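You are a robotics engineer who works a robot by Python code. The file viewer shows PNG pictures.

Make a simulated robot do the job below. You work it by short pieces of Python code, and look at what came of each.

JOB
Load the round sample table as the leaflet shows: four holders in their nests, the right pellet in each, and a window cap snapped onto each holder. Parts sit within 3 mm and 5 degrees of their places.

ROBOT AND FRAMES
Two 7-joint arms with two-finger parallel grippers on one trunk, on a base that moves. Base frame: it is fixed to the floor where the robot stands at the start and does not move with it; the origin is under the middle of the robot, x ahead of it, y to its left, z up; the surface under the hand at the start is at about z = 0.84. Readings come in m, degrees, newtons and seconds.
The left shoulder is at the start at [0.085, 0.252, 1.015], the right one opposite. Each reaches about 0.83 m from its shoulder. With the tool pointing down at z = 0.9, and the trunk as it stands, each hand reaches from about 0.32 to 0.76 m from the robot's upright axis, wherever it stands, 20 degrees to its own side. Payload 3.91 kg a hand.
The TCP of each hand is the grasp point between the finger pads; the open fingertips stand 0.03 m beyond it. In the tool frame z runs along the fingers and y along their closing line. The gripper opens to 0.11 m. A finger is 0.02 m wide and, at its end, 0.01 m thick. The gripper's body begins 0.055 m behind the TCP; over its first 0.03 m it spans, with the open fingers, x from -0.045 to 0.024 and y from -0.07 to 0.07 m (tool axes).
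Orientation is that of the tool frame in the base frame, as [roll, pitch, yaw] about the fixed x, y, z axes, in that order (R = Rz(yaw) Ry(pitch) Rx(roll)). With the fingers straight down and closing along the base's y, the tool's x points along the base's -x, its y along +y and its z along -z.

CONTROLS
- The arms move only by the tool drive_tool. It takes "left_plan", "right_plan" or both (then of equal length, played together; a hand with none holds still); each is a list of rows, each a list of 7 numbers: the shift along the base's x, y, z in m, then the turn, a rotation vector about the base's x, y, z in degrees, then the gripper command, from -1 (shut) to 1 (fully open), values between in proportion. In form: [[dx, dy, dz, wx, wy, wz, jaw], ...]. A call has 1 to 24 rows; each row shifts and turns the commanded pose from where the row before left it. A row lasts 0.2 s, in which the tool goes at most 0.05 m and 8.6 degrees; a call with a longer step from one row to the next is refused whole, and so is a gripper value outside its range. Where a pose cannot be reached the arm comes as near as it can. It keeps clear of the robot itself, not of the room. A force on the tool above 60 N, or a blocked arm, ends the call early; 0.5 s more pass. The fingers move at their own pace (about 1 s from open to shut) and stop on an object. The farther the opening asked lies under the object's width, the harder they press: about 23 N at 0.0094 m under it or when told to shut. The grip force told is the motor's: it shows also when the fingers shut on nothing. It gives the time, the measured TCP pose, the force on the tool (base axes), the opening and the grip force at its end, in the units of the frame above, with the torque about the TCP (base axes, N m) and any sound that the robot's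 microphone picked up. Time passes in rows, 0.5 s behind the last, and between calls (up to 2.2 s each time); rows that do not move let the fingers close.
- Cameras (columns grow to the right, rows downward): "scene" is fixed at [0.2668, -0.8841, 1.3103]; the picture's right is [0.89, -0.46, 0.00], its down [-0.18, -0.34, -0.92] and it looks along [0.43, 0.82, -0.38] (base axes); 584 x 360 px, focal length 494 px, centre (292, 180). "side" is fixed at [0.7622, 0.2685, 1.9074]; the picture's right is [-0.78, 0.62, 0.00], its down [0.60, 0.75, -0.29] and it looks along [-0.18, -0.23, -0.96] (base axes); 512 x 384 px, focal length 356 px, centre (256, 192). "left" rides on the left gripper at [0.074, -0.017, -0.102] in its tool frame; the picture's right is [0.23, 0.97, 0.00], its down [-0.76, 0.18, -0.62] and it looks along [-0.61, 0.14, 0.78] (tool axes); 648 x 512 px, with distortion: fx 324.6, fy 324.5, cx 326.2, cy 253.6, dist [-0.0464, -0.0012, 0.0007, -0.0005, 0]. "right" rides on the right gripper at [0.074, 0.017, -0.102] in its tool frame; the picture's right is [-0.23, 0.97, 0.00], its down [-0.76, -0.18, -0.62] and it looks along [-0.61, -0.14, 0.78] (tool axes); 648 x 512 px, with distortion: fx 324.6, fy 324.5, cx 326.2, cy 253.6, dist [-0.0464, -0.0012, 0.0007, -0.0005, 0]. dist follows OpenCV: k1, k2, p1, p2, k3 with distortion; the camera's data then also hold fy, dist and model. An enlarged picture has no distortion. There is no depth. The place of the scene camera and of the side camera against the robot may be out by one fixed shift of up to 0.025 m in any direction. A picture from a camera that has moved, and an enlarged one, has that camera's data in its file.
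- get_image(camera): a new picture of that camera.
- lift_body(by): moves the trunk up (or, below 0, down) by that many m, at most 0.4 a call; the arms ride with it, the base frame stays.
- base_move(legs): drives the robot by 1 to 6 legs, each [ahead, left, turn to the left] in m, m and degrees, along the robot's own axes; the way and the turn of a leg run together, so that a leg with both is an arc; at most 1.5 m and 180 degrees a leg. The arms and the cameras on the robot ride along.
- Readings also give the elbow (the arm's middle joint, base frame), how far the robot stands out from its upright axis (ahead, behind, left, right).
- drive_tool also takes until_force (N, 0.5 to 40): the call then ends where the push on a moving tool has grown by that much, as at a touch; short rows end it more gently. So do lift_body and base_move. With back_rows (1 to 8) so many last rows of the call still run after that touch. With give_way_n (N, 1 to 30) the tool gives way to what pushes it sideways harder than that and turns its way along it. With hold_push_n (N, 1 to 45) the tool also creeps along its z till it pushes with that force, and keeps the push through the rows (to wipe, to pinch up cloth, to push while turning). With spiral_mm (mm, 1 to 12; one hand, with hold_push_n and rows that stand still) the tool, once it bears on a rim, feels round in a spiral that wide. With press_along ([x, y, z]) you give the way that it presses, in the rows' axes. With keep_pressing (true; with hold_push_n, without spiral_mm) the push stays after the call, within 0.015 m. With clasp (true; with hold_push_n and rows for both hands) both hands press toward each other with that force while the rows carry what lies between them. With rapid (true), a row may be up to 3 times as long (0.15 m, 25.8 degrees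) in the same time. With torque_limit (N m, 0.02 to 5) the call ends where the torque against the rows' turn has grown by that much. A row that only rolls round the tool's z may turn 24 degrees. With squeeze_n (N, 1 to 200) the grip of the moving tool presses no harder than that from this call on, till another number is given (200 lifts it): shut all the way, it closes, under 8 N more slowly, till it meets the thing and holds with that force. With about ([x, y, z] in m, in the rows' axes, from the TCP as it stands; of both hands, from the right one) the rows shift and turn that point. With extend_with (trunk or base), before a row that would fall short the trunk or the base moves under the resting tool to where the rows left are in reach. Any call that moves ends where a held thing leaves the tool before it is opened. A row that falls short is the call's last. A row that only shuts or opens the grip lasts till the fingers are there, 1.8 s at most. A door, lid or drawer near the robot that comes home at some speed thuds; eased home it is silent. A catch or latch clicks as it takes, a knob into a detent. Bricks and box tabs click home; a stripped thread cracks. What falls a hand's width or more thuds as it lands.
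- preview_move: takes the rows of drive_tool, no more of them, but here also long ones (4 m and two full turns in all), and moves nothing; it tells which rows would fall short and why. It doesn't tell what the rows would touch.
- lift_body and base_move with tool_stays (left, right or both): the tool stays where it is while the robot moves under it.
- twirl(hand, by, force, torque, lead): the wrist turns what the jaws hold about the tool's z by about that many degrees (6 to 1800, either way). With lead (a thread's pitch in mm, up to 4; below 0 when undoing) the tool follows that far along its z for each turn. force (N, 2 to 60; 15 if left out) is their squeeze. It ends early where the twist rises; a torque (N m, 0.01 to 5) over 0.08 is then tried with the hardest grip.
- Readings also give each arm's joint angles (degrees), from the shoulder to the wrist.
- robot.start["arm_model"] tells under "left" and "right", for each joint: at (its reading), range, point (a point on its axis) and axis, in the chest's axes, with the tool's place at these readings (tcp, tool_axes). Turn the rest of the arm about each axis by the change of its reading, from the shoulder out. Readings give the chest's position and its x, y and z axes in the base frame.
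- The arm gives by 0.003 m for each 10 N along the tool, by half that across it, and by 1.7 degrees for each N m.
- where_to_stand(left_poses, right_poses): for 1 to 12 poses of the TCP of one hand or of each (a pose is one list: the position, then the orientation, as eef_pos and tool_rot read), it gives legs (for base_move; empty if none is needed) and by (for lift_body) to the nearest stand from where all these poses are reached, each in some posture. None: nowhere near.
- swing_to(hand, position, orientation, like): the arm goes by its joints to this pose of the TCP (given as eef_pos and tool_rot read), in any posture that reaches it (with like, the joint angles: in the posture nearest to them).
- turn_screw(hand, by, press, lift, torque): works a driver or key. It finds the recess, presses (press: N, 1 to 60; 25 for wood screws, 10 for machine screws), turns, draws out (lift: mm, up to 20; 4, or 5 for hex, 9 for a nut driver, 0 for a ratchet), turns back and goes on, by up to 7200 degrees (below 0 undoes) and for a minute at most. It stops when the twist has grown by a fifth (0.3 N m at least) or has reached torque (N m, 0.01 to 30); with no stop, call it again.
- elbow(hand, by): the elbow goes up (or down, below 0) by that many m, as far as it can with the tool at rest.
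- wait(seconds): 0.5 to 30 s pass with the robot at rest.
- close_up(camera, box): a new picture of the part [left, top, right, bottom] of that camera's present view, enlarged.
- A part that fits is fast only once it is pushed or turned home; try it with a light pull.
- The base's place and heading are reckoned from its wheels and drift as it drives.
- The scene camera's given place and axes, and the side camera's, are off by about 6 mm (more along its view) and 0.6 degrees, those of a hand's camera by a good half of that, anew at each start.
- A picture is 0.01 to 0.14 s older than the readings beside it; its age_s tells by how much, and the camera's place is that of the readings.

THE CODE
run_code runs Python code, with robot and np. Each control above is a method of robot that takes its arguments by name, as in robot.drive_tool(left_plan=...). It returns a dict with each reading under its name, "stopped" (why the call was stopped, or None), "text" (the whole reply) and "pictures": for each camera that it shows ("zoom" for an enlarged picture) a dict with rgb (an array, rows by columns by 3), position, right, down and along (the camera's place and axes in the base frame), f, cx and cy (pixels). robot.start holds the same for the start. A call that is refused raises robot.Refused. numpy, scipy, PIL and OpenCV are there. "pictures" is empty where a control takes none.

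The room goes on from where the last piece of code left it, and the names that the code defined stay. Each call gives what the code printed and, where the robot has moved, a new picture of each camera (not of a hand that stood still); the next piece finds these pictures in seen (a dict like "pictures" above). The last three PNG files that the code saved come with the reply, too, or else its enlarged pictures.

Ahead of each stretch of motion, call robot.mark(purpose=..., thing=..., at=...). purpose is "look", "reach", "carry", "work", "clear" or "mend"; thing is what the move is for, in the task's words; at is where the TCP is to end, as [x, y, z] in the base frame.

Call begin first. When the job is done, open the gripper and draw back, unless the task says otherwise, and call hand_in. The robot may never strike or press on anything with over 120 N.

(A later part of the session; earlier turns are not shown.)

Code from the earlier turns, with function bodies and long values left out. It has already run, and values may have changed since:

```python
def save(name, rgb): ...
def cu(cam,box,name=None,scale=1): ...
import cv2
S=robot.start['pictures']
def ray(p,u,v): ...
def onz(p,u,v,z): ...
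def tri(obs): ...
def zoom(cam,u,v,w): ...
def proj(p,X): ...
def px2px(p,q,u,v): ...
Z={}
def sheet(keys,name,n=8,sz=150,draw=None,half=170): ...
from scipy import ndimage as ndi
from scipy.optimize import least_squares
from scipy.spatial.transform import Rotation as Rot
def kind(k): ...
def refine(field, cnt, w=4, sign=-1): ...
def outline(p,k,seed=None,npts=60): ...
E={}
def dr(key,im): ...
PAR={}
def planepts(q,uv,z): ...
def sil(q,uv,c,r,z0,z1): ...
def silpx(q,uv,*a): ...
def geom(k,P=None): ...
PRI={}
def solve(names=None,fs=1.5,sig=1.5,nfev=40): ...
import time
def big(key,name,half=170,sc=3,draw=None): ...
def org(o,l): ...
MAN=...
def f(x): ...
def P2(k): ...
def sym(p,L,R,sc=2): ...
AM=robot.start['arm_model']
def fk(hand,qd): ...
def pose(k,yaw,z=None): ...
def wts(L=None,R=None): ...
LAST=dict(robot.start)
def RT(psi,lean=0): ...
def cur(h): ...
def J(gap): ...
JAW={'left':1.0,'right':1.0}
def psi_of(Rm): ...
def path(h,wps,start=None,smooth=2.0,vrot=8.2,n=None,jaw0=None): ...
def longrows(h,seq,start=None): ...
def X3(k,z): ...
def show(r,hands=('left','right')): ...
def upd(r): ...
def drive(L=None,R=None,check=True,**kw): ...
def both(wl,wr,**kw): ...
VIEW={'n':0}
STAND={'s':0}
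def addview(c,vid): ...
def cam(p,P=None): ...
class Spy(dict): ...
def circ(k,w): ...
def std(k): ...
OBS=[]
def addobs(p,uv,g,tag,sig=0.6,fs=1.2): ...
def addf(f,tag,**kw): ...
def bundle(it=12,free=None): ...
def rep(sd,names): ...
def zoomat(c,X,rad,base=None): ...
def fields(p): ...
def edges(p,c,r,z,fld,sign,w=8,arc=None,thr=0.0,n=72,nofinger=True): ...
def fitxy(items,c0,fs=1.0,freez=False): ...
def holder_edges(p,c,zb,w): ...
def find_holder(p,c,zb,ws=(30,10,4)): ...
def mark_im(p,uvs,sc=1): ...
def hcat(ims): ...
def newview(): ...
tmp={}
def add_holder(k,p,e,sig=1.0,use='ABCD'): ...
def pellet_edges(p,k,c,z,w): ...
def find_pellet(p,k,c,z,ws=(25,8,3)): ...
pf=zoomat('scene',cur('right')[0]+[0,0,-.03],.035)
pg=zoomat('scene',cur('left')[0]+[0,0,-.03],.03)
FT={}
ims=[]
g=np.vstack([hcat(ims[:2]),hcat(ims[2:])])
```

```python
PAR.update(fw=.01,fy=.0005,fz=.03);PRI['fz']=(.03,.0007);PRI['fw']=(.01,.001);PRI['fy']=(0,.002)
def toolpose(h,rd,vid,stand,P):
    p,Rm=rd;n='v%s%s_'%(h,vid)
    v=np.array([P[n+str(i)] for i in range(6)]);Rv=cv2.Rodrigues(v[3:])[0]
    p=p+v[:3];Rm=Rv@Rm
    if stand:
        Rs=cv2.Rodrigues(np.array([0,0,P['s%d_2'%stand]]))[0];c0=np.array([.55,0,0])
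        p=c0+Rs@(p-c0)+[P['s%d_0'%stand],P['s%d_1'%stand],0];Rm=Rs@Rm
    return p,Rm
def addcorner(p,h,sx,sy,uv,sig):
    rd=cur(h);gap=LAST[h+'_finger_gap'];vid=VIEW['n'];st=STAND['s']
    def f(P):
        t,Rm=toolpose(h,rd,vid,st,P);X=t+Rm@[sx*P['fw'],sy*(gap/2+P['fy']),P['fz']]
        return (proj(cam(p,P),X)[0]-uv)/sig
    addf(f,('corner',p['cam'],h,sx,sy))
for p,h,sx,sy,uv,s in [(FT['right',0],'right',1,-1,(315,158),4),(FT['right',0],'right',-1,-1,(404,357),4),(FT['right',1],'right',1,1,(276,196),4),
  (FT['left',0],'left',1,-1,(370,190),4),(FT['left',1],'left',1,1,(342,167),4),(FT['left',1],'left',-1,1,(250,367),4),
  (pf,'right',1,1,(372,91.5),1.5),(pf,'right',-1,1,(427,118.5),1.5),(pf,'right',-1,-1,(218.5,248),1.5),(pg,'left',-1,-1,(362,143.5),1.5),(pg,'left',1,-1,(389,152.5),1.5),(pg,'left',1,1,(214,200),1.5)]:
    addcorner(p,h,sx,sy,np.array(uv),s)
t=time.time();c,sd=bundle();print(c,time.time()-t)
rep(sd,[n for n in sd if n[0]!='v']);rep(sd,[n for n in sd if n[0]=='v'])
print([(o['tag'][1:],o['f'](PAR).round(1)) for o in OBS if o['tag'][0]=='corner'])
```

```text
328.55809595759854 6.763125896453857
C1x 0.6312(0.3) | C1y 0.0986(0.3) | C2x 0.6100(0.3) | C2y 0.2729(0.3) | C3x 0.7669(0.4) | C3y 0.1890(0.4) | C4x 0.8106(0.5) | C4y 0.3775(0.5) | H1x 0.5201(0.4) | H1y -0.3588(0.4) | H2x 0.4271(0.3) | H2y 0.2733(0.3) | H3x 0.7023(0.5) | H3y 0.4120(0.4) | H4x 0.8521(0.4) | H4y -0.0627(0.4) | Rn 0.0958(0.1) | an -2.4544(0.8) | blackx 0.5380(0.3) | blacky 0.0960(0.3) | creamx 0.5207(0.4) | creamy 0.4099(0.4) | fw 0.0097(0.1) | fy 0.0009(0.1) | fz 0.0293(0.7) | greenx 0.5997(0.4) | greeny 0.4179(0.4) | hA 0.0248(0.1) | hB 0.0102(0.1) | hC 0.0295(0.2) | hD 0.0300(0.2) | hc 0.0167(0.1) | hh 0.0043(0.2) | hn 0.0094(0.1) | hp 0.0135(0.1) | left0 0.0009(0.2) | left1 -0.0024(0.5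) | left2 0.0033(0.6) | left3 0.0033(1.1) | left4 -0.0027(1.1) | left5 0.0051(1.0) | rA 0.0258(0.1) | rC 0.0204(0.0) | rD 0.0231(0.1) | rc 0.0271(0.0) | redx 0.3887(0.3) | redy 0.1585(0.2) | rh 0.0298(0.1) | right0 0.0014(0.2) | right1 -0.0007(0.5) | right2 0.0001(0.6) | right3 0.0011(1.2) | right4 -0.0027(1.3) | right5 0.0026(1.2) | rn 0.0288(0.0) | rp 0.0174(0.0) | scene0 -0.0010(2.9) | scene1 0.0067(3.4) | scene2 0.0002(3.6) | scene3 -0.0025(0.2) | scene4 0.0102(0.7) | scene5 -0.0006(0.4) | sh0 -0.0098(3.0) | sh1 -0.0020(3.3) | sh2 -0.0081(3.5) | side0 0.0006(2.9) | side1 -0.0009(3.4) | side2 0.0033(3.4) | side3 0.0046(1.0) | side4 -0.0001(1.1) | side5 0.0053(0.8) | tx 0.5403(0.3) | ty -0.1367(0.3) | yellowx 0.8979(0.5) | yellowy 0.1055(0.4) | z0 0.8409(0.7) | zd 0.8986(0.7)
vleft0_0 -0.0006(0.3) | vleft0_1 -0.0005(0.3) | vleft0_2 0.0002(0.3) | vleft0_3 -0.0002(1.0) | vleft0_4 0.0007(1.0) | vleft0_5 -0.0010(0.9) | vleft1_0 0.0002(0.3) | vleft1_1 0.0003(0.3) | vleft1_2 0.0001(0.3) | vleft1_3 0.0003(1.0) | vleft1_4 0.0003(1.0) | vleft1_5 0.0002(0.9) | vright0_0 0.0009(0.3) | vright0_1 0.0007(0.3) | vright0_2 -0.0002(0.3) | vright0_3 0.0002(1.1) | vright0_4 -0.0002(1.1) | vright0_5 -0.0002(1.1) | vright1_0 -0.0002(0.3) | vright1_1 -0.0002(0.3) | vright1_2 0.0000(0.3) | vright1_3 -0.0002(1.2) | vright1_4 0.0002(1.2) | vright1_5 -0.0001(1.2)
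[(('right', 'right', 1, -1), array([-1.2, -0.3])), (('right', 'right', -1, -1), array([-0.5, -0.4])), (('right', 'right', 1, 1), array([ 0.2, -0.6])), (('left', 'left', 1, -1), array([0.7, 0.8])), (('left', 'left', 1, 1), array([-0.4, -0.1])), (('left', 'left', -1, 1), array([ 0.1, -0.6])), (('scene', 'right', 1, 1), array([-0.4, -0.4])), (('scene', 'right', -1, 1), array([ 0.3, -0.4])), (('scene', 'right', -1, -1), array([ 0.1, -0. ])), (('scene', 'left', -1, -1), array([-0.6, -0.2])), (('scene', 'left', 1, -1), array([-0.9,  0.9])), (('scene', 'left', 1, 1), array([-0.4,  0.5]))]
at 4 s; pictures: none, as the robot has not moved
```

```python
def true(h): return toolpose(h,cur(h),VIEW['n'],0,PAR)
def zt(hgt): return PAR['z0']+PAR['fz']+hgt
def grasp_rows(h,xyz,psi=None,lean=0,lift=0.02,n=None):
    st=true(h);psi=psi_of(st[1]) if psi is None else psi
    rows=path(h,[dict(p=np.r_[xyz[:2],st[0][2]-0.4*(st[0][2]-xyz[2])],psi=psi,lean=lean,v=.02),dict(p=xyz,v=.018)],start=st,n=n)
    return rows+[[0,0,0,0,0,0,JAW[h]],[0,0,0,0,0,0,-1.]]
L=grasp_rows('left',X3('H2',zt(.013)),-70,n=5)+[[0,0,.006,0,0,0,-1],[0,0,.012,0,0,0,-1]]
R=grasp_rows('right',X3('H1',zt(.013)),110,n=5)+[[0,0,.006,0,0,0,-1],[0,0,.012,0,0,0,-1]]
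print(np.round(L,4))
robot.mark(purpose='reach',thing='holders',at=[float(v) for v in X3('H1',zt(.013))])
r=drive(L,R)
```

```text
[[-1.000e-04 -0.000e+00 -4.800e-03 -1.050e-02 -5.570e-02 -3.300e-03
   3.636e-01]
 [-1.000e-04 -0.000e+00 -1.290e-02 -2.050e-02 -1.091e-01 -6.500e-03
   3.636e-01]
 [-1.000e-04 -0.000e+00 -1.760e-02 -1.380e-02 -7.360e-02 -4.500e-03
   3.636e-01]
 [-0.000e+00 -0.000e+00 -1.200e-02 -5.000e-04 -2.900e-03 -2.000e-04
   3.636e-01]
 [ 0.000e+00  0.000e+00 -4.300e-03  0.000e+00  0.000e+00  0.000e+00
   3.636e-01]
 [ 0.000e+00  0.000e+00  0.000e+00  0.000e+00  0.000e+00  0.000e+00
   3.636e-01]
 [ 0.000e+00  0.000e+00  0.000e+00  0.000e+00  0.000e+00  0.000e+00
  -1.000e+00]
 [ 0.000e+00  0.000e+00  6.000e-03  0.000e+00  0.000e+00  0.000e+00
  -1.000e+00]
 [ 0.000e+00  0.000e+00  1.200e-02  0.000e+00  0.000e+00  0.000e+00
  -1.000e+00]]
t 6.9 stopped: None
left p [0.4248, 0.2727, 0.9006] rot [-179.8, -0.3, -70.0] F [0.2, -0.4, -0.9] M [-0.01, 0.0, 0.0] gap 0.0511 grip 22.5 q [4.6, 133.9, 31.6, 125.3, -61.8, 64.1, -17.8] elb [0.2279, 0.4804, 1.2096]
right p [0.5201, -0.3602, 0.9021] rot [-179.8, 0.2, 110.1] F [-0.8, -0.6, -1.5] M [0.02, 0.0, 0.02] gap 0.051 grip 23.1 q [145.3, 60.7, -103.5, 100.6, -79.8, 92.8, -71.1] elb [0.2627, -0.5283, 1.0738]
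  left joints allow a turn about the tool's z of [160.0, -200.0]
  right joints allow a turn about the tool's z of [240.0, -100.0]
  trunk travel left (down, up) [-0.275, 0.239]
  robot x, y, heading [0.005, 0.0039, -0.0]
  stands out [0.582, 0.319, 0.56, 0.6]
  chest position [0.069, 0.0004, 1.0256]
  chest axes [[0.8196, 0.0, -0.573], [0.0, 1.0, 0.0], [0.573, 0.0, 0.8196]]
at 7 s; pictures: scene, right, left, side
```

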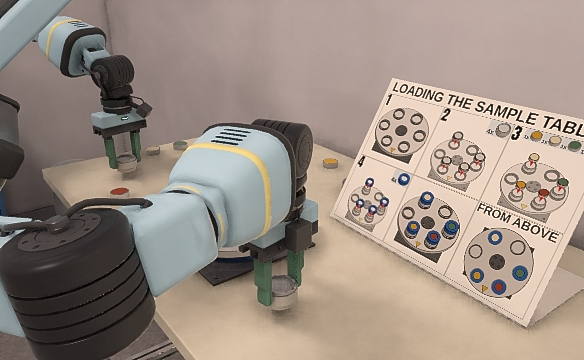

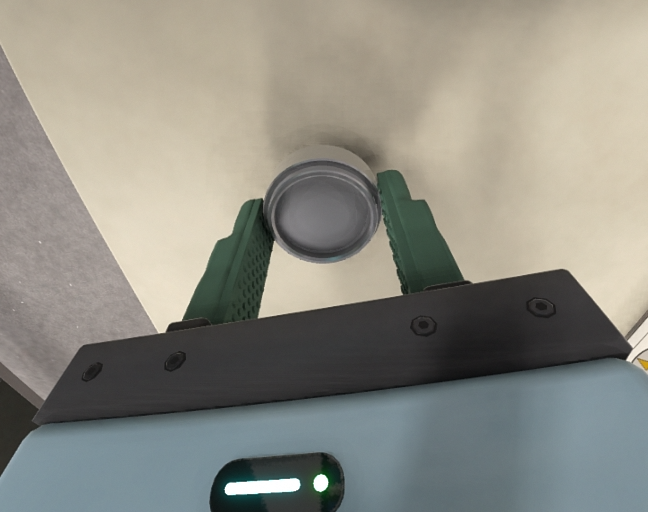

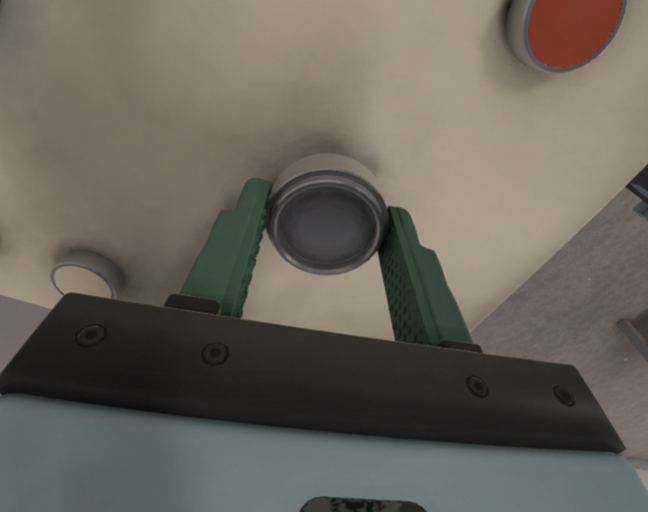

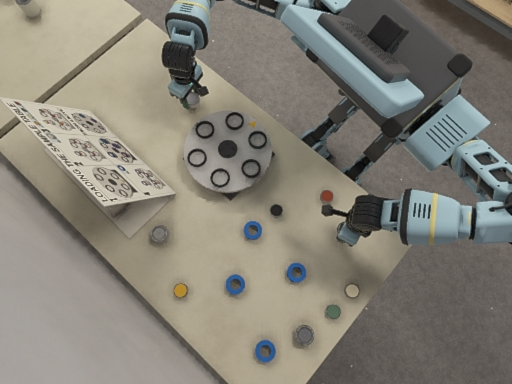

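```python
def inframe(p,o,Rm):
    """picture p expressed in a part frame with origin o, axes Rm"""
    q=cam(p);d=dict(p);d['fixed']=dict(q,position=Rm.T@(q['position']-o),right=Rm.T@q['right'],down=Rm.T@q['down'],along=Rm.T@q['along']);return d
_cam=cam
def cam(p,P=None): return p['fixed'] if 'fixed' in p else _cam(p,P)
def fitpose(items,o,Rm,fs=1.0,sz=.003,st=.05):
    """items (p,uv,r,z0,z1) in part frame"""
    def pose_(x): return o+x[:3],cv2.Rodrigues(np.array([x[3],x[4],0.]))[0]@Rm
    def f(x,s):
        oo,RR=pose_(x);out=[]
        for p,uv,r,a,b in items:
            if len(uv):
                e=silpx(cam(inframe(p,oo,RR)),uv,np.zeros(2),r,a,b);out.append(np.sign(e)*s*np.sqrt(np.log1p((e/s)**2))/2)
        return np.concatenate(out+[[x[2]/sz,x[3]/st,x[4]/st]])
    x=np.zeros(5)
    for s in(6,2,fs): r=least_squares(f,x,args=(s,),x_scale=[.001]*3+[.02]*2);x=r.x
    return (*pose_(x),round(float(np.median(abs(r.fun))*2),2))
def pose_holder(ps,o,Rm,ws=(25,8,4,3),**kw):
    for w in ws:
        items=[];es=[]
        for p in ps:
            if 'F' not in p: p['F']=fields(p)
            e=holder_edges(inframe(p,o,Rm),np.zeros(2),0,w);es.append(e)
            items+=[(p,e[n],PAR['rA' if n=='B' else 'r'+n],PAR['h'+n],PAR['h'+n]) for n in('AD' if w>5 else 'ABCD')]
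        o,Rm,s=fitpose(items,o,Rm,**(dict(sz=.0002,st=.002) if w>5 else kw))
    return o,Rm,s,es
def tw(h): return toolpose(h,cur(h),VIEW['n'],STAND['s'],PAR)
def tilt(Rm): return np.degrees(Rm[:2,2]).round(2)
newview()
for k in ['red','cream']:
    z=PAR['z0']+PAR['hp'];p=zoomat('left',X3(k,z),.02);cc,e,st=find_pellet(p,k,P2(k),z);print(k,(cc-P2(k))*1000,st);addobs(p,e,std(k),(k,'left',p['view']),sig=1.0)
ims=[];HOLD={}
for h in('left','right'):
    t,Rt=tw(h);o=t-[0,0,PAR['fz']+.013]
    p=zoomat(h,o+[0,0,.025],.026);ps=zoomat('scene',o+[0,0,.02],.026)
    o1_,R1,s,es=pose_holder([p],o,np.eye(3));print(h,'hand only',(Rt.T@(o1_-t)*1000).round(2),tilt(R1),s,o1_)
    HOLD[h]=(Rt.T@(o1_-t),Rt.T@R1)
    o2_,R2,s,es2=pose_holder([ps],o,np.eye(3),ws=(10,4,3),sz=.0005);print(h,'scene only',(Rt.T@(o2_-t)*1000).round(2),tilt(R2),s,o2_)
    ims.append(hcat([mark_im(p,es[0].values())[:512],mark_im(ps,es2[0].values())]))
save('a.png',np.vstack(ims))
```

```text
red [-1.07411362 -0.71785188] [np.float64(0.24959365040495746), 45, 45]
cream [-1.26472337 -1.70541172] [np.float64(0.24696216674521462), 48, 48]
left hand only [ 1.62  0.5  42.05] [0.07 0.37] 0.23 [0.42510086 0.27084692 0.85856058]
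left scene only [-1.83 -1.63 42.32] [ 0.58 -0.59] 0.42 [0.42592529 0.2748178  0.8582742 ]
right hand only [ 1.59  1.02 45.07] [0.13 0.08] 0.2 [ 0.52041354 -0.35855805  0.85701654]
right scene only [ 0.39 -1.81 42.32] [0.44 0.19] 0.23 [ 0.5181815  -0.36064361  0.85978425]
at 7 s; pictures: a.png
```

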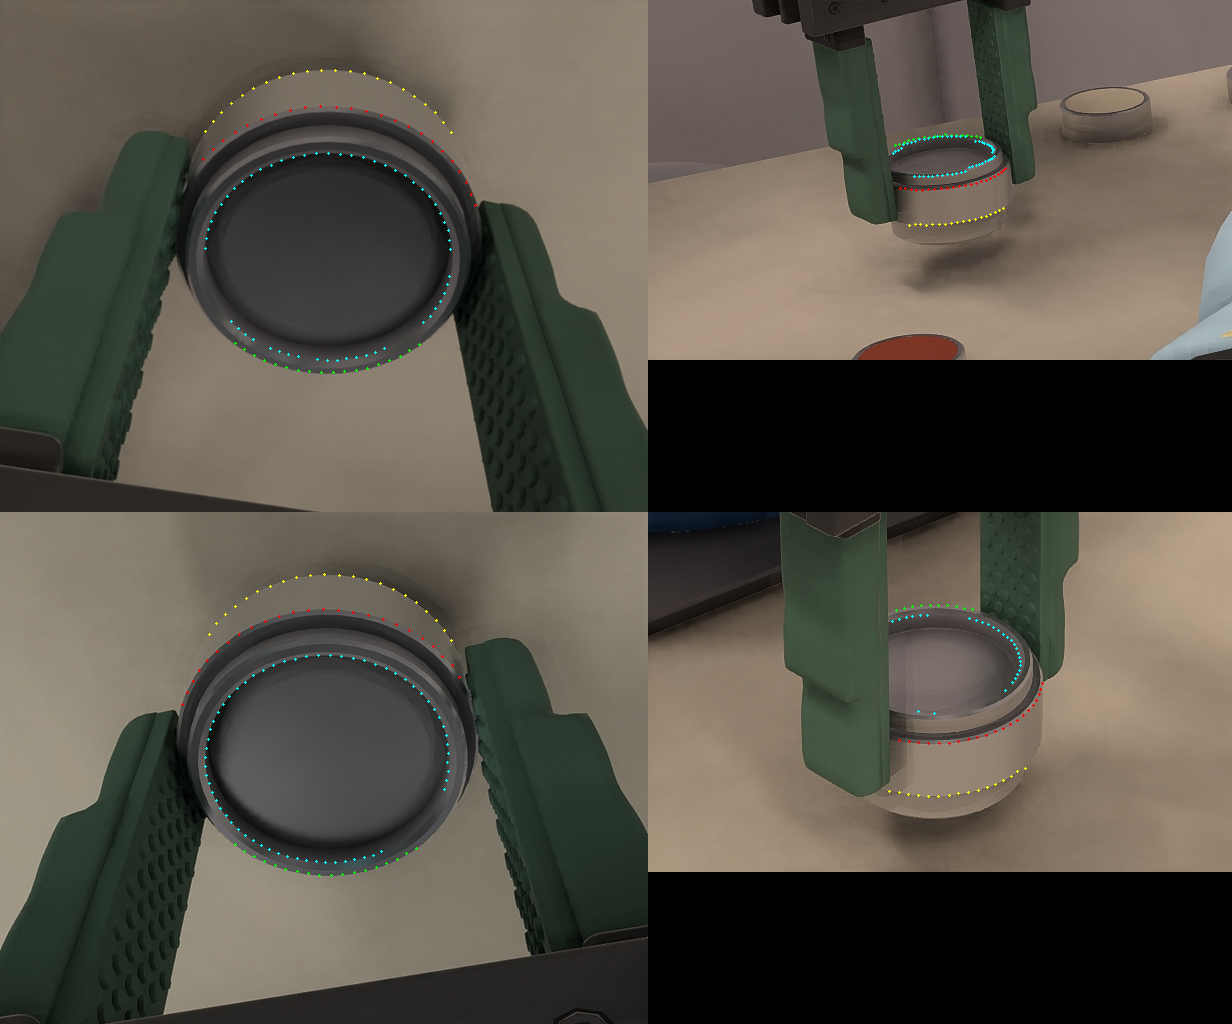

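```python
MOUNT={}
for h in('left','right'):
    ms=[]
    p=S[h];t=np.array(robot.start[h+'_eef_pos']);Rt=Rot.from_euler('xyz',robot.start[h+'_tool_rot'],degrees=True).as_matrix()
    print(h,Rt.T@(p['position']-t),(Rt.T@np.c_[p['right'],p['down'],p['along']]).round(4).T.tolist())
    g=robot.get_image(camera=h);p=g['pictures'][h];t,Rt=cur(h)
    print(h,Rt.T@(p['position']-t),(Rt.T@np.c_[p['right'],p['down'],p['along']]).round(4).T.tolist())
    print(g['text'],g.keys(),p['age_s'],p['position'],seen[h]['position'],r['pictures'][h]['position'] if h in r['pictures'] else None)
```

```text
left [ 0.07387004 -0.01722895 -0.1006    ] [[0.2301, 0.9731, 0.0013], [-0.7602, 0.1806, -0.6241], [-0.6076, 0.1427, 0.7814]]
left [ 0.07519196 -0.01777    -0.10154628] [[0.2276, 0.9738, -0.0016], [-0.7622, 0.1771, -0.6225], [-0.606, 0.1429, 0.7826]]
taken dict_keys(['stopped', 'text', 'taken', 'pictures']) 0.131 [0.4667 0.2085 1.0026] [0.4667 0.2085 1.0026] None
right [ 0.07426969  0.01742965 -0.1026    ] [[-0.2281, 0.9737, -0.0004], [-0.7611, -0.1786, -0.6236], [-0.6073, -0.142, 0.7817]]
right [ 0.07417709  0.01829501 -0.10142402] [[-0.2266, 0.974, -0.0011], [-0.7602, -0.1776, -0.6249], [-0.6088, -0.1408, 0.7807]]
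taken dict_keys(['stopped', 'text', 'taken', 'pictures']) 0.133 [ 0.512  -0.2838  1.0032] [ 0.512  -0.2838  1.0032] None
at 7 s; pictures: none, as the robot has not moved
```

```python
def mount(h):
    s=1 if h=='left' else -1
    M=np.array([[s*.2278,.9737,0],[-.761,s*.1785,-.6238],[-.6074,s*.1421,.7816]]).T;u,_,vt=np.linalg.svd(M)
    return np.array([.0741,-s*.01735,-.1018]),u@vt
def tool_from_pic(p):
    h=p['cam'];m,M=mount(h);u,_,vt=np.linalg.svd(np.c_[p['right'],p['down'],p['along']]);Rt=u@vt@M.T
    return np.array(p['position'])-Rt@m,Rt
RD={}
def setview(h,vid,p,reading):
    rd=tool_from_pic(p);RD[h,vid]=rd
    d=np.r_[reading[0]-rd[0],Rot.from_matrix(reading[1]@rd[1].T).as_rotvec()]/2
    for i in range(6):
        n='v%s%s_%d'%(h,vid,i);PAR[n]=d[i];PRI[n]=(d[i],.0006 if i<3 else .002)
    return d*2
def rdg(d,h): return np.array(d[h+'_eef_pos'],float),Rot.from_euler('xyz',d[h+'_tool_rot'],degrees=True).as_matrix()
v1={'left_eef_pos':[0.4272,0.2731,0.9347],'left_tool_rot':[179.8,0.1,-70.0],'right_eef_pos':[0.5212,-0.3579,0.9347],'right_tool_rot':[179.8,0.0,110.1]}
for h in('left','right'):
    print(setview(h,0,S[h],rdg(robot.start,h)).round(4),setview(h,1,FT[h,0],rdg(v1,h)).round(4))
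    p=robot.get_image(camera=h)['pictures'][h];p['cam']=h;print(setview(h,2,p,cur(h)).round(4))
def _cam(p,P=None):
    P=PAR if P is None else P
    c=p['cam']
    if 'M' not in p:
        u,_,vt=np.linalg.svd(np.c_[p['right'],p['down'],p['along']]);p['M']=u@vt
    t=np.array([P[c+str(i)] for i in range(3)]);w=np.array([P[c+str(i)] for i in range(3,6)])
    if c in('scene','side'): M=p['M'];o=np.array(p['position'])+np.array([P['sh0'],P['sh1'],P['sh2']])
    else:
        tp,Rt=toolpose(c,RD[c,p['view']],p['view'],p.get('stand',0),P);m,Mm=MNT[c];o=tp+Rt@m;M=Rt@Mm
    o=o+M@t;M=M@cv2.Rodrigues(w)[0]
    return dict(position=o,right=M[:,0],down=M[:,1],along=M[:,2],f=p['f'],cx=p['cx'],cy=p['cy'],fy=p.get('fy',p['f']),dist=p.get('dist'))
MNT={h:mount(h) for h in('left','right')}
def newview(hands=('left','right')):
    VIEW['n']+=1
    for h in hands:
        p=robot.get_image(camera=h)['pictures'][h];p['cam']=h;setview(h,VIEW['n'],p,cur(h))
def tw(h): return toolpose(h,RD[h,VIEW['n']],VIEW['n'],STAND['s'],PAR)
def true(h): return toolpose(h,RD[h,VIEW['n']],VIEW['n'],0,PAR)
OBS[:]=[o for o in OBS if o['tag'][0]!='corner']
def addcorner(p,h,sx,sy,uv,sig,vid,gap,st=0):
    def f(P):
        t,Rm=toolpose(h,RD[h,vid],vid,st,P);X=t+Rm@[sx*P['fw'],sy*(gap/2+P['fy']),P['fz']]
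        return (proj(cam(p,P),X)[0]-uv)/sig
    addf(f,('corner',p['cam'],h,sx,sy))
for p,h,sx,sy,uv,s in [(FT['right',0],'right',1,-1,(315,158),3),(FT['right',0],'right',-1,-1,(404,357),3),(FT['right',1],'right',1,1,(276,196),3),
  (FT['left',0],'left',1,-1,(370,190),3),(FT['left',1],'left',1,1,(342,167),3),(FT['left',1],'left',-1,1,(250,367),3),
  (pf,'right',1,1,(372,91.5),1.5),(pf,'right',-1,1,(427,118.5),1.5),(pf,'right',-1,-1,(218.5,248),1.5),(pg,'left',-1,-1,(362,143.5),1.5),(pg,'left',1,-1,(389,152.5),1.5),(pg,'left',1,1,(214,200),1.5)]:
    addcorner(p,h,sx,sy,np.array(uv),s,1,.075)
c,sd=bundle();print(c)
rep(sd,[n for n in sd if n[0]!='v'])
for h in('left','right'):
    print(h,toolpose(h,RD[h,0],0,0,PAR)[0].round(4),toolpose(h,RD[h,1],1,0,PAR)[0].round(4),tw(h)[0].round(4))
    t,Rt=tw(h);o=t-[0,0,PAR['fz']+.013]
    p=zoomat(h,o+[0,0,.025],.026)
    o1_,R1,s,es=pose_holder([p],o,np.eye(3),sz=.0003);print(h,'hand only',(Rt.T@(o1_-t)*1000).round(2),tilt(R1),s,o1_)
    HOLD[h]=(Rt.T@(o1_-t),Rt.T@R1)
```

```text
[-0.0003 -0.0002  0.0012  0.001   0.0006 -0.0022] [-0.0012  0.0005 -0.0005  0.0018  0.0015  0.0001]
[-0.0007  0.0011  0.0004  0.0023 -0.0006  0.0004]
[ 0.0002 -0.0001 -0.0008 -0.0003 -0.0001  0.0002] [-0.0005  0.0012 -0.001  -0.0023 -0.0003 -0.0018]
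[-0.0011 -0.0003  0.0003  0.0013  0.0011 -0.0014]
307.8985404834978
C1x 0.6316(0.4) | C1y 0.0986(0.4) | C2x 0.6101(0.4) | C2y 0.2730(0.4) | C3x 0.7672(0.5) | C3y 0.1893(0.4) | C4x 0.8105(0.6) | C4y 0.3780(0.6) | H1x 0.5210(0.5) | H1y -0.3593(0.5) | H2x 0.4270(0.3) | H2y 0.2731(0.3) | H3x 0.7022(0.5) | H3y 0.4124(0.5) | H4x 0.8527(0.6) | H4y -0.0624(0.5) | Rn 0.0958(0.1) | an -2.4528(1.0) | blackx 0.5383(0.3) | blacky 0.0959(0.3) | creamx 0.5204(0.4) | creamy 0.4100(0.5) | fw 0.0097(0.1) | fy 0.0009(0.1) | fz 0.0294(0.7) | greenx 0.5995(0.5) | greeny 0.4181(0.5) | hA 0.0248(0.1) | hB 0.0102(0.1) | hC 0.0295(0.2) | hD 0.0300(0.2) | hc 0.0167(0.1) | hh 0.0043(0.2) | hn 0.0094(0.1) | hp 0.0135(0.1) | left0 0.0001(0.2) | left1 -0.0030(0.5) | left2 0.0024(0.6) | left3 0.0030(1.5) | left4 -0.0016(1.4) | left5 0.0029(1.2) | rA 0.0259(0.1) | rC 0.0205(0.0) | rD 0.0232(0.1) | rc 0.0271(0.0) | redx 0.3887(0.3) | redy 0.1582(0.3) | rh 0.0298(0.1) | right0 0.0015(0.3) | right1 0.0007(0.5) | right2 -0.0002(0.6) | right3 0.0013(1.7) | right4 -0.0011(1.8) | right5 0.0016(1.7) | rn 0.0288(0.0) | rp 0.0175(0.0) | scene0 -0.0000(2.9) | scene1 0.0068(3.4) | scene2 -0.0004(3.6) | scene3 -0.0024(0.2) | scene4 0.0088(0.9) | scene5 -0.0012(0.4) | sh0 -0.0088(3.0) | sh1 -0.0023(3.3) | sh2 -0.0077(3.5) | side0 0.0014(2.9) | side1 -0.0009(3.4) | side2 0.0028(3.5) | side3 0.0048(1.0) | side4 -0.0002(1.2) | side5 0.0037(0.9) | tx 0.5409(0.4) | ty -0.1370(0.4) | yellowx 0.8984(0.6) | yellowy 0.1060(0.5) | z0 0.8412(0.8) | zd 0.8989(0.8)
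left [0.3342 0.275  1.1864] [0.4275 0.273  0.9355] [0.4253 0.2725 0.9007]
left hand only [ 0.91 -0.07 41.62] [0.07 0.23] 0.26 [0.42593239 0.27148893 0.85903861]
right [ 0.4954 -0.0563  1.1688] [ 0.5219 -0.3587  0.9352] [ 0.5206 -0.3601  0.902 ]
right hand only [9.300e-01 3.000e-02 4.364e+01] [ 0.16 -0.13] 0.21 [ 0.52028309 -0.35940231  0.85832192]
at 7 s; pictures: 210_zoom.png, 212_zoom.png
```

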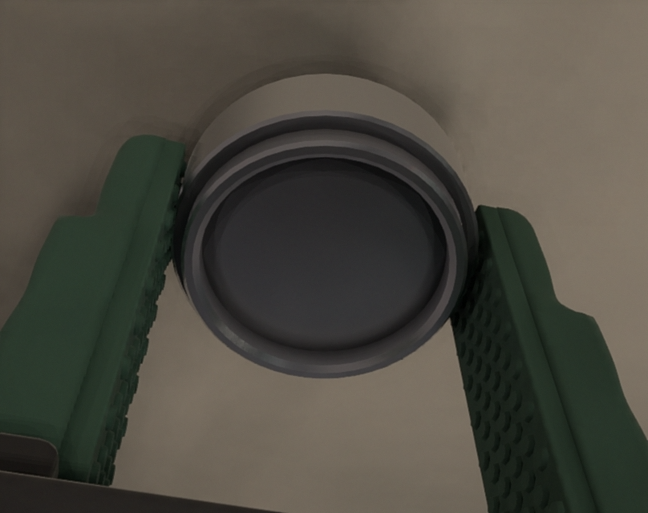

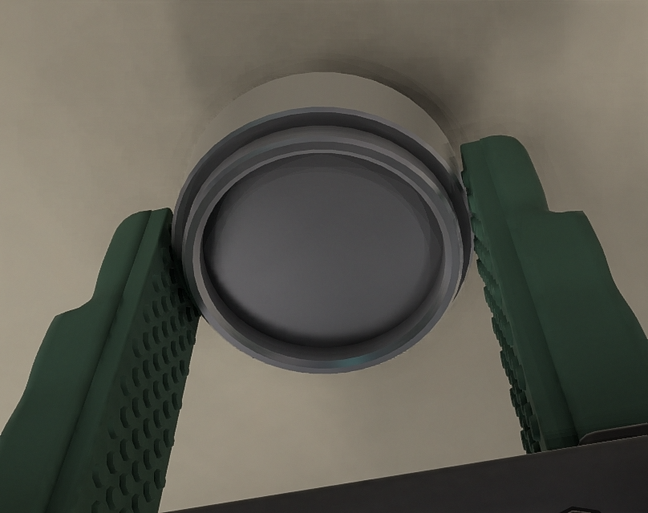

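```python
robot.mark(purpose='carry',thing='holders',at=[0.520,-0.359,1.0])
r=upd(robot.lift_body(by=0.1));show(r)
```

```text
t 8.7 stopped: None
left p [0.4249, 0.2729, 0.9999] rot [-179.7, -0.4, -70.0] F [-0.2, 0.5, -1.5] M [-0.04, 0.0, -0.03] gap 0.0511 grip 23.0 q [-0.9, 137.9, 28.8, 121.8, -58.2, 61.4, -21.8] elb [0.2182, 0.4632, 1.3229]
right p [0.523, -0.3601, 0.9995] rot [-179.7, 0.3, 109.7] F [-0.3, 0.2, -0.6] M [0.0, 0.01, 0.01] gap 0.051 grip 22.9 q [112.0, 57.0, -66.8, 96.2, -92.2, 107.9, -71.6] elb [0.2741, -0.5153, 1.0967]
  trunk travel left (down, up) [-0.375, 0.139]
  robot x, y, heading [0.005, 0.0039, -0.0]
  stands out [0.583, 0.299, 0.544, 0.591]
  chest position [0.0523, 0.0007, 1.1211]
  chest axes [[0.8751, -0.0001, -0.4839], [0.0, 1.0, -0.0002], [0.4839, 0.0001, 0.8751]]
at 9 s; pictures: scene, right, left, side
```

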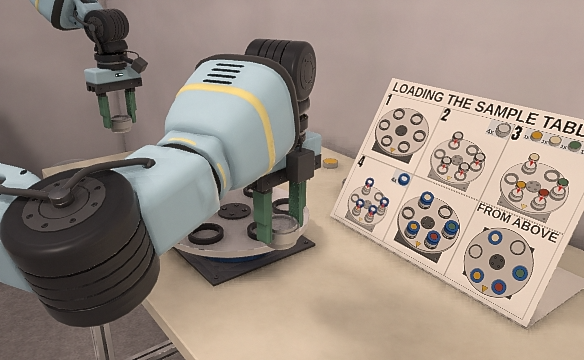

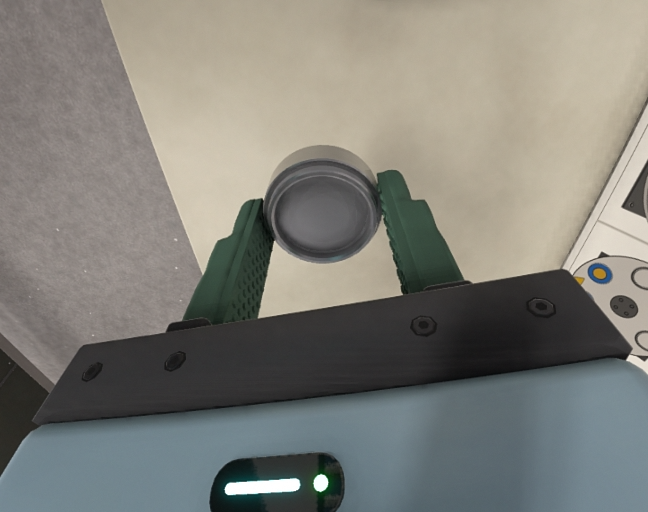

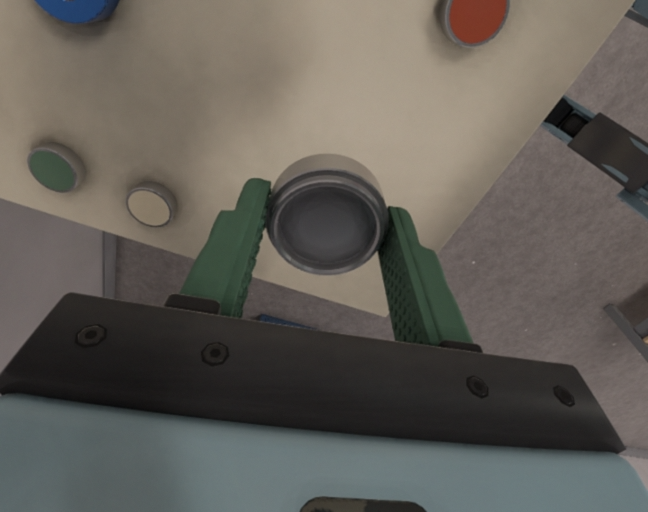

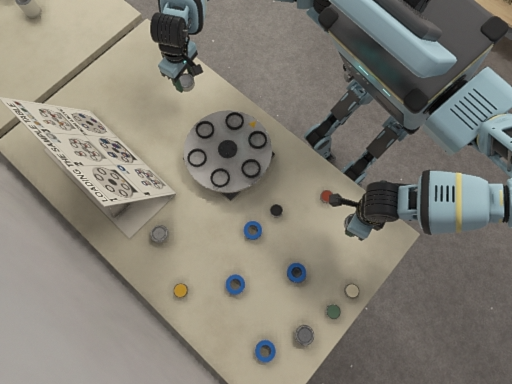

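```python
newview()
for k in ['red','cream','green']:
    z=PAR['z0']+PAR['hp'];p=zoomat('left',X3(k,z),.02);cc,e,st=find_pellet(p,k,P2(k),z);print(k,(cc-P2(k))*1000,st);addobs(p,e,std(k),(k,'left',p['view']),sig=1.0)
for psi in [110,90]:
  R_=longrows('right',[(X3('N1',1.0),110),(X3('N1',.94),110),(X3('N1',1.0),110),([.47,0.03,1.0],psi),(X3('red',.93),psi),(X3('red',.876),psi),(X3('red',.95),psi),([.42,0,1.02],psi),([.40,-.25,1.02],90),([.28,-.42,1.02],60)])
  L_=longrows('left',[([.45,.42,1.0],-20)]*10)
  print(psi,robot.preview_move(left_plan=L_,right_plan=R_)['text'])
def toB(X,psi,lean=0,B=(0.15,0,-30)):
    a=np.radians(-B[2]);d=np.array(X[:2])-[B[0]+.005,B[1]+.004]
    return ([.005+np.cos(a)*d[0]-np.sin(a)*d[1],.004+np.sin(a)*d[0]+np.cos(a)*d[1],X[2]],psi-B[2],lean)
def visit(k,psi,lean=0):
    z=.94 if k[0]=='N' else .877
    return [(X3(k,1.01),psi,lean),(X3(k,z),psi,lean),(X3(k,1.01),psi,lean)]
for B in[(0.15,0,-30)]:
  for seq in [[('N0',0),('H3',30),('N5',30),('H4',98,15),('N3',60,15)],[('N3',0),('yellow',10),('N5',10),('green',20),('N1',20),('cream',20),('N3',20)],[('N0',0),('C1',20),('N0',20),('C2',20),('N5',20),('C3',20),('N1',20),('C4',20)]]:
    s=[([.45,.42,1.0],-20)]+[toB(*w,B=B) for v in seq for w in visit(*v)]
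    print(B,robot.preview_move(left_plan=longrows('left',s[:13]))['text'])
    s=[([.45,.42,1.0],-20)]+[toB(*w,B=B) for v in seq[-4:] for w in visit(*v)]
    print(B,robot.preview_move(left_plan=longrows('left',s[:13]))['text'])
```

```text
red [ 0.07923952 -0.36414727] [np.float64(0.008334705563241188), 45, 45]
cream [0.21732735 0.6278032 ] [np.float64(0.958506988661828), 67, 72]
green [0.50724605 0.96871789] [np.float64(0.24124731061157084), 72, 72]
110 every row is in reach
90 every row is in reach
(0.15, 0, -30) left hand would fall short: row 2, 3, 4, 5, 8, 9, 10, 11 (row 2: joint 2 at its end (1 is at the shoulder); short by 0.121 m and 14.0 degrees; another posture of the arm reaches the last pose; with extend_with the robot looks for a place from which the rows are in reach)
(0.15, 0, -30) left hand would fall short: row 5, 6, 7, 8 (row 5: joint 4 at its end (1 is at the shoulder); short by 0.264 m and 0.0 degrees; another posture of the arm reaches the last pose; with extend_with the robot looks for a place from which the rows are in reach)
(0.15, 0, -30) left hand would fall short: row 8, 9, 10, 11, 12, 13 (row 8: joint 2 at its end (1 is at the shoulder); short by 0.053 m and 0.0 degrees; another posture of the arm reaches the last pose; with extend_with the robot looks for a place from which the rows are in reach)
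(0.15, 0, -30) left hand would fall short: row 5, 6, 7, 8, 9, 10, 11 (row 5: joint 2 at its end (1 is at the shoulder); short by 0.12 m and 0.0 degrees; another posture of the arm reaches the last pose; with extend_with the robot looks for a place from which the rows are in reach)
(0.15, 0, -30) left hand would fall short: row 2, 3, 4, 5, 8, 9, 10, 11 (row 2: joint 2 at its end (1 is at the shoulder); short by 0.121 m and 14.0 degrees; another posture of the arm reaches the last pose; with extend_with the robot looks for a place from which the rows are in reach)
(0.15, 0, -30) left hand would fall short: row 2, 3, 4, 8, 9, 10, 11 (row 2: joint 2 at its end (1 is at the shoulder); short by 0.043 m and 8.0 degrees; another posture of the arm reaches the last pose; with extend_with the robot looks for a place from which the rows are in reach)
at 9 s; pictures: scene, side, 218_zoom.png, 220_zoom.png, 222_zoom.png
```

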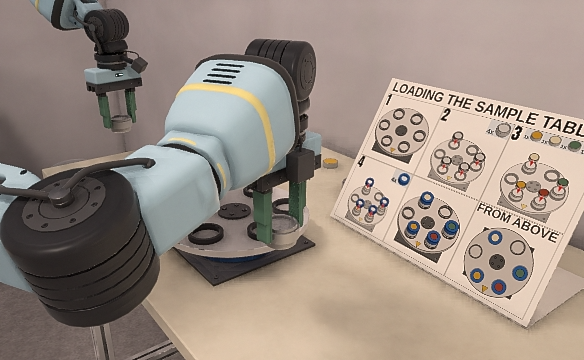

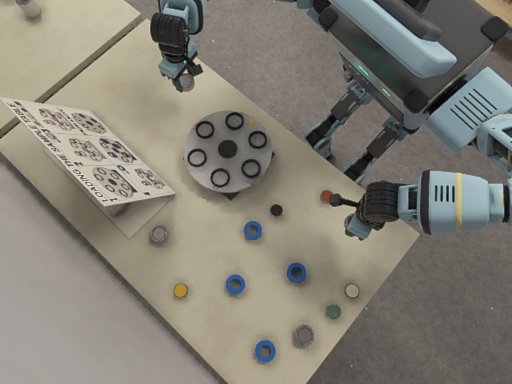

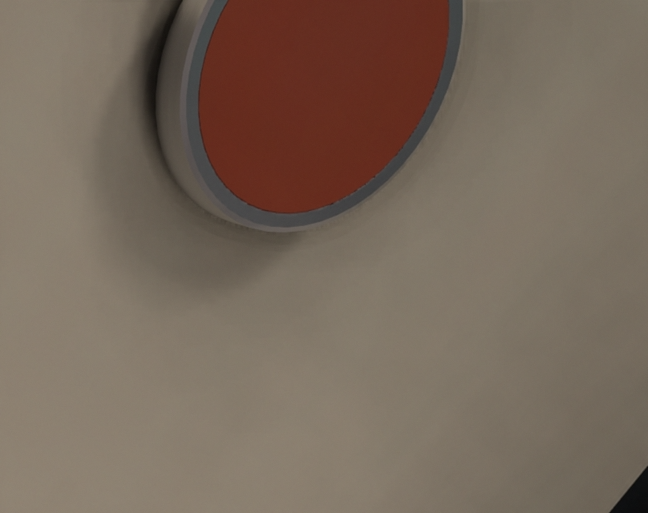

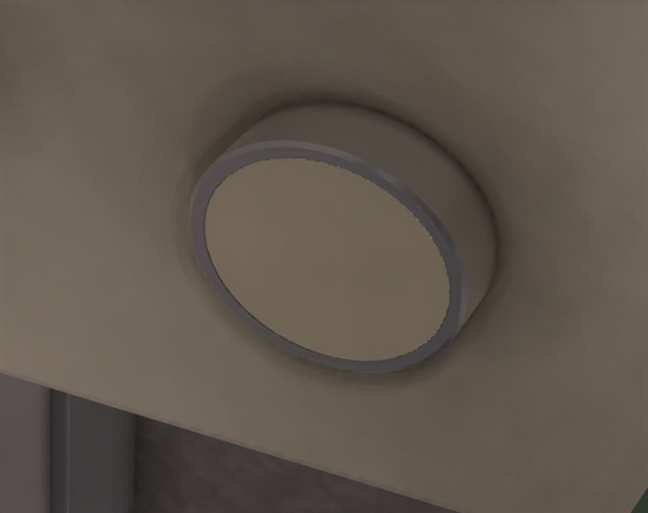

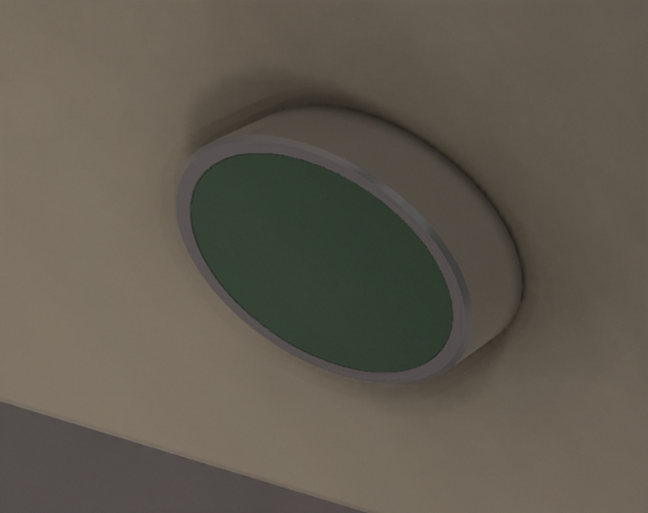

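```python
def chest(): return np.array(LAST['chest position']),np.array(LAST['chest axes']).T
def fkw(h,q):
    c,Rc=chest();p,Rm,Jp,A=fk(h,q);return c+Rc@p,Rc@Rm,c+Jp@Rc.T
def ik(h,p,Rm,q0,wq=0.0005,elz=None):
    lo,hi=np.array(AM[h]['range']).T
    def f(q):
        a,b,Jp=fkw(h,q);o=[(a-p)*100,Rot.from_matrix(b@Rm.T).as_rotvec()*30,(q-q0)*wq]
        if elz is not None: o.append([(Jp[3,2]-elz)*10])
        return np.concatenate(o)
    r=least_squares(f,np.clip(q0,lo+1,hi-1),bounds=(lo,hi));return r.x,np.linalg.norm(r.fun[:6])
q0=np.array(LAST['left_joint angles'])
for tgt,psi in [([.45,.42,1.02],-20),([.40,.45,1.05],-20),([.5,.40,1.05],-20),([.35,.5,1.05],-20),([.45,.42,1.05],20)]:
  for elz in[1.08,1.13,1.18]:
    q,e=ik('left',np.array(tgt),RT(psi),np.array([110,60,-70,100,-80,95,60.]),elz=elz)
    P_=[fkw('left',q0+(q-q0)*s) for s in np.linspace(0,1,21)]
    pp=np.array([x[0] for x in P_]);tl=max(np.degrees(np.arccos(-x[1][2,2])) for x in P_)
    print(tgt,psi,elz,q.round(0),round(e,3),'min',pp.min(0).round(2),'max',pp.max(0).round(2),'tilt',round(tl),'elbow',P_[-1][2][3].round(2))
```

```text
code28:17: RuntimeWarning: invalid value encountered in arccos
  pp=np.array([x[0] for x in P_]);tl=max(np.degrees(np.arccos(-x[1][2,2])) for x in P_)
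[0.45, 0.42, 1.02] -20 1.08 [ 97.  69. -46. 108. -90. 115.  15.] 0.0 min [0.39 0.27 1.  ] max [0.45 0.49 1.05] tilt 7 elbow [0.21 0.56 1.08]
[0.45, 0.42, 1.02] -20 1.13 [125.  74. -80. 108. -83. 104.  15.] 0.0 min [0.38 0.27 0.99] max [0.45 0.49 1.05] tilt 12 elbow [0.19 0.56 1.13]
[0.45, 0.42, 1.02] -20 1.18 [ 158.   72. -120.  108.  -77.   94.   13.] 0.0 min [0.37 0.27 0.97] max [0.45 0.49 1.05] tilt 20 elbow [0.18 0.56 1.18]
[0.4, 0.45, 1.05] -20 1.08 [101.  80. -46. 113. -83. 115.  13.] 0.034 min [0.37 0.27 1.  ] max [0.43 0.48 1.06] tilt 7 elbow [0.15 0.58 1.11]
[0.4, 0.45, 1.05] -20 1.13 [128.  82. -77. 113. -80. 110.  12.] 0.0 min [0.35 0.27 1.  ] max [0.43 0.5  1.07] tilt 9 elbow [0.14 0.58 1.13]
[0.4, 0.45, 1.05] -20 1.18 [ 170.   81. -123.  113.  -76.  104.   11.] 0.02 min [0.34 0.27 1.  ] max [0.43 0.5  1.06] tilt 17 elbow [0.13 0.58 1.16]
[0.5, 0.4, 1.05] -20 1.08 [114.  61. -61.  96. -90. 115.  14.] 0.038 min [0.4  0.27 1.  ] max [0.5  0.5  1.06] tilt 12 elbow [0.25 0.53 1.11]
[0.5, 0.4, 1.05] -20 1.13 [122.  63. -72.  96. -86. 111.  14.] 0.0 min [0.4  0.27 1.  ] max [0.5  0.5  1.06] tilt 14 elbow [0.25 0.54 1.13]
[0.5, 0.4, 1.05] -20 1.18 [ 144.   64. -101.   96.  -78.  100.   13.] 0.0 min [0.39 0.27 0.98] max [0.5  0.5  1.05] tilt 21 elbow [0.23 0.54 1.18]
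[0.35, 0.5, 1.05] -20 1.08 [ 170.   93. -115.  115.  -81.  114.    4.] 0.028 min [0.31 0.27 1.  ] max [0.43 0.53 1.08] tilt 10 elbow [0.08 0.59 1.11]
[0.35, 0.5, 1.05] -20 1.13 [102.  94. -50. 115. -79. 110.   3.] 0.0 min [0.34 0.27 1.  ] max [0.43 0.51 1.08] tilt 8 elbow [0.07 0.59 1.13]
[0.35, 0.5, 1.05] -20 1.18 [ 63. 103. -19. 115. -74. 100.   1.] 0.0 min [0.35 0.27 1.  ] max [0.43 0.5  1.07] tilt 6 elbow [0.06 0.58 1.18]
[0.45, 0.42, 1.05] 20 1.08 [111.  70. -57. 106. -86. 115.  56.] 0.035 min [0.38 0.27 1.  ] max [0.45 0.49 1.06] tilt 9 elbow [0.21 0.56 1.11]
[0.45, 0.42, 1.05] 20 1.13 [123.  72. -73. 106. -83. 110.  55.] 0.0 min [0.38 0.27 1.  ] max [0.45 0.49 1.06] tilt 12 elbow [0.2  0.56 1.13]
[0.45, 0.42, 1.05] 20 1.18 [ 155.   72. -111.  106.  -76.  100.   53.] 0.0 min [0.37 0.27 0.99] max [0.45 0.49 1.06] tilt 19 elbow [0.18 0.56 1.18]
at 9 s; pictures: none, as the robot has not moved
```

```python
tgt=[.46,.41,1.02];q,e=ik('left',np.array(tgt),RT(0),np.array([110,60,-70,100,-80,95,40.]),elz=1.125);print(q.round(0),e)
robot.mark(purpose='carry',thing='holder',at=tgt)
r=upd(robot.swing_to(hand='left',position=tgt,orientation=[float(v) for v in Rot.from_matrix(RT(0)).as_euler('xyz',degrees=True)],like=[float(v) for v in q]));show(r,['left'])
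newview()
def tcp_for(h,xy,zb,psi,lean=0):
    """TCP that puts the held part's bottom centre at xy, zb (world)"""
    return np.r_[xy,zb]-RT(psi,lean)@HOLD[h][0]
tg=tcp_for('right',P2('N1'),PAR['zd']+PAR['hn']+.014,110)
R=path('right',[dict(p=np.r_[tg[:2],1.0],psi=110,lean=0,v=.035),dict(p=tg,v=.016)],start=true('right'))
robot.mark(purpose='carry',thing='holder',at=[float(v) for v in tg])
r=drive(R=R);print(tg)
```

```text
[122.  71. -76. 106. -84. 106.  36.] 9.157674406529056e-06
t 10.2 stopped: stopped (left hand): the held thing left the tool; the commanded pose is now the measured one
left p [0.429, 0.3231, 1.0229] rot [-179.9, 0.0, -59.4] F [1.0, -0.2, 0.3] M [0.04, 0.01, 0.02] gap 0.0001 grip 13.9 q [6.1, 133.5, 22.6, 118.3, -56.5, 66.9, -20.6] elb [0.1823, 0.4845, 1.3158]
  trunk travel left (down, up) [-0.374, 0.14]
  robot x, y, heading [0.0051, 0.0038, -0.0]
  stands out [0.583, 0.299, 0.565, 0.593]
  chest position [0.0516, -0.0019, 1.1187]
  chest axes [[0.8739, 0.0006, -0.4861], [0.0, 1.0, 0.0013], [0.4861, -0.0011, 0.8739]]
  heard thud
  stopped (left hand) the held thing left the tool; the commanded pose is now the measured one
t 12.2 stopped: None
right p [0.5568, -0.2319, 0.9661] rot [179.8, 0.0, 109.7] F [0.0, 0.3, -1.9] M [-0.05, -0.03, -0.05] gap 0.051 grip 22.8 q [115.4, 40.4, -76.8, 91.5, -92.6, 100.8, -59.1] elb [0.3441, -0.4422, 1.1]
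  right joints allow a turn about the tool's z of [230.0, -110.0]
  trunk travel left (down, up) [-0.374, 0.14]
  robot x, y, heading [0.005, 0.0039, -0.0]
  stands out [0.617, 0.3, 0.567, 0.52]
  chest position [0.0512, 0.0002, 1.1203]
  chest axes [[0.8743, 0.0, -0.4854], [0.0, 1.0, 0.0], [0.4854, 0.0, 0.8743]]
[ 0.55691375 -0.23244498  0.9659299 ]
at 12 s; pictures: scene, right, left, side
```

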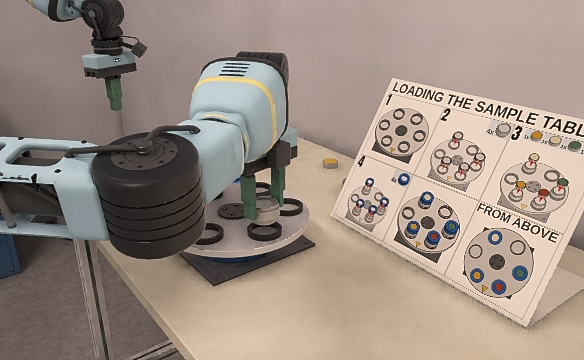

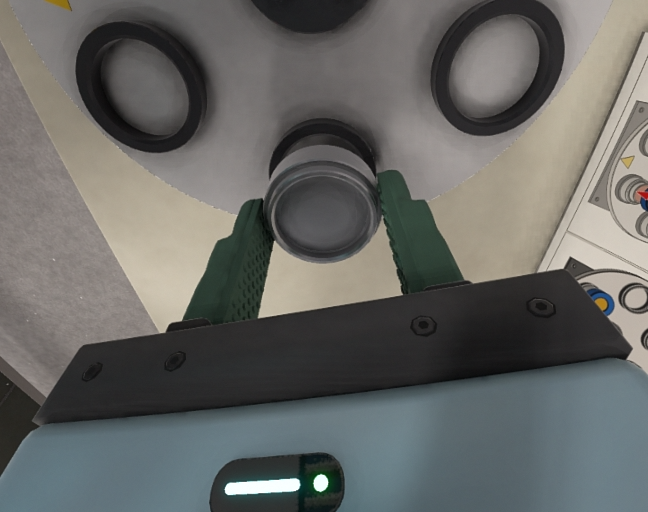

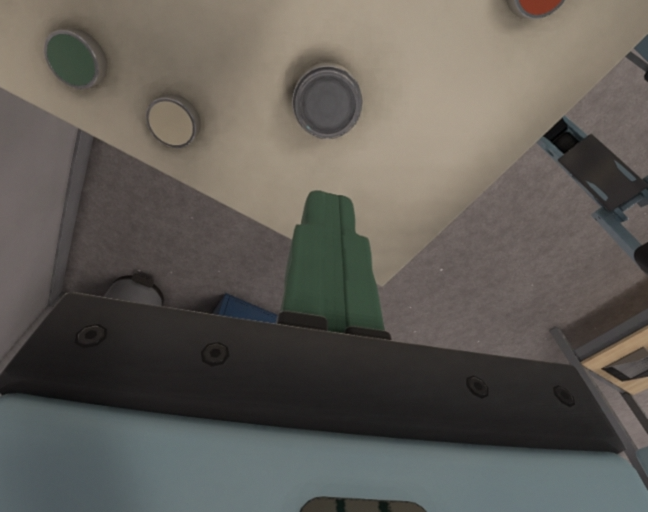

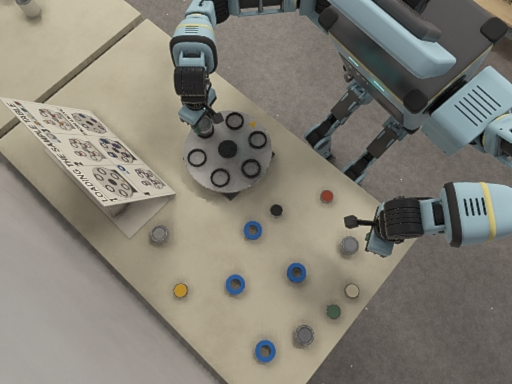

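```python
JAW['left']=-1.0
newview()
b=robot.get_image(camera='left')['pictures']['left'];b.update(cam='left',view=VIEW['n'],stand=0)
X=onz(cam(b),327,103,PAR['z0']+.03);print(X)
p=zoomat('left',X,.026);cc,e,st=find_holder(p,X[:2],PAR['z0']);print('H2 now',cc,st,'moved',cc-P2('H2'))
ims=[mark_im(p,e.values())[:512]]
for k in ['red','cream','green']:
    z=PAR['z0']+PAR['hp'];pp=zoomat('left',X3(k,z),.02);c2,e2,st=find_pellet(pp,k,P2(k),z);print(k,(c2-P2(k))*1000,st);addobs(pp,e2,std(k),(k,'left',pp['view']),sig=1.0)
PAR['H5x'],PAR['H5y']=cc;add_holder('H5',p,e)
ps=zoomat('side',X,.026);c2,e2,st=find_holder(ps,cc,PAR['z0'],ws=(8,4,3));print('side',c2,st);ims.append(mark_im(ps,e2.values()));add_holder('H5',ps,e2,use='ABD')
save('a.png',hcat(ims))
def nest_edges(p,k,w):
    c,r,a,b_=geom(k)
    return np.vstack([edges(p,c,r,a,'L',1,w,arc=(0,70),thr=.03),edges(p,c,r,b_,'L',1,w,arc=(180,70),thr=.03)])
def see_nest(h,k,near_only=False,add=True):
    c,r,a,b_=geom(k);p=zoomat(h,np.r_[c,b_],.026);c0=c.copy()
    for w in(14,6,3):
        e=edges(p,c,r,a,'L',1,w,arc=(0,70),thr=.03)
        if not near_only: e=np.vstack([e,edges(p,c,r,b_,'L',1,w,arc=(180,70),thr=.03)])
        c,*st=fitxy([(p,e,r,a,b_)],c)
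    print(h,k,((c-c0)*1000).round(2),st)
    if add: addobs(p,e,std(k),(k,h,p['view']),sig=1.0)
    return mark_im(p,[e])[:512]
save('b.png',hcat([see_nest('right','N0'),see_nest('right','N1',True),see_nest('right','N2')]))
```

```text
[0.44172966 0.31019978 0.87117058]
H2 now [0.44014698 0.31165408] [np.float64(0.38450623796434336), 110, 132] moved [0.01318678 0.03854954]
red [0.52935738 0.4499921 ] [np.float64(0.23860820590961823), 28, 28]
cream [0.049965   0.46331248] [np.float64(0.7375143426390471), 72, 72]
green [-0.08886665  0.55845887] [np.float64(0.7519350005502499), 72, 72]
side [0.43988977 0.31131815] [np.float64(0.25114333322700527), 129, 138]
right N0 [1.06 0.53] [np.float64(0.5049180636524684), 40, 41]
right N1 [-0.22 -2.25] [np.float64(0.8451128241754445), 18, 22]
right N2 [-1.72 -0.09] [np.float64(0.3911057769561198), 29, 33]
at 12 s; pictures: a.png, b.png
```

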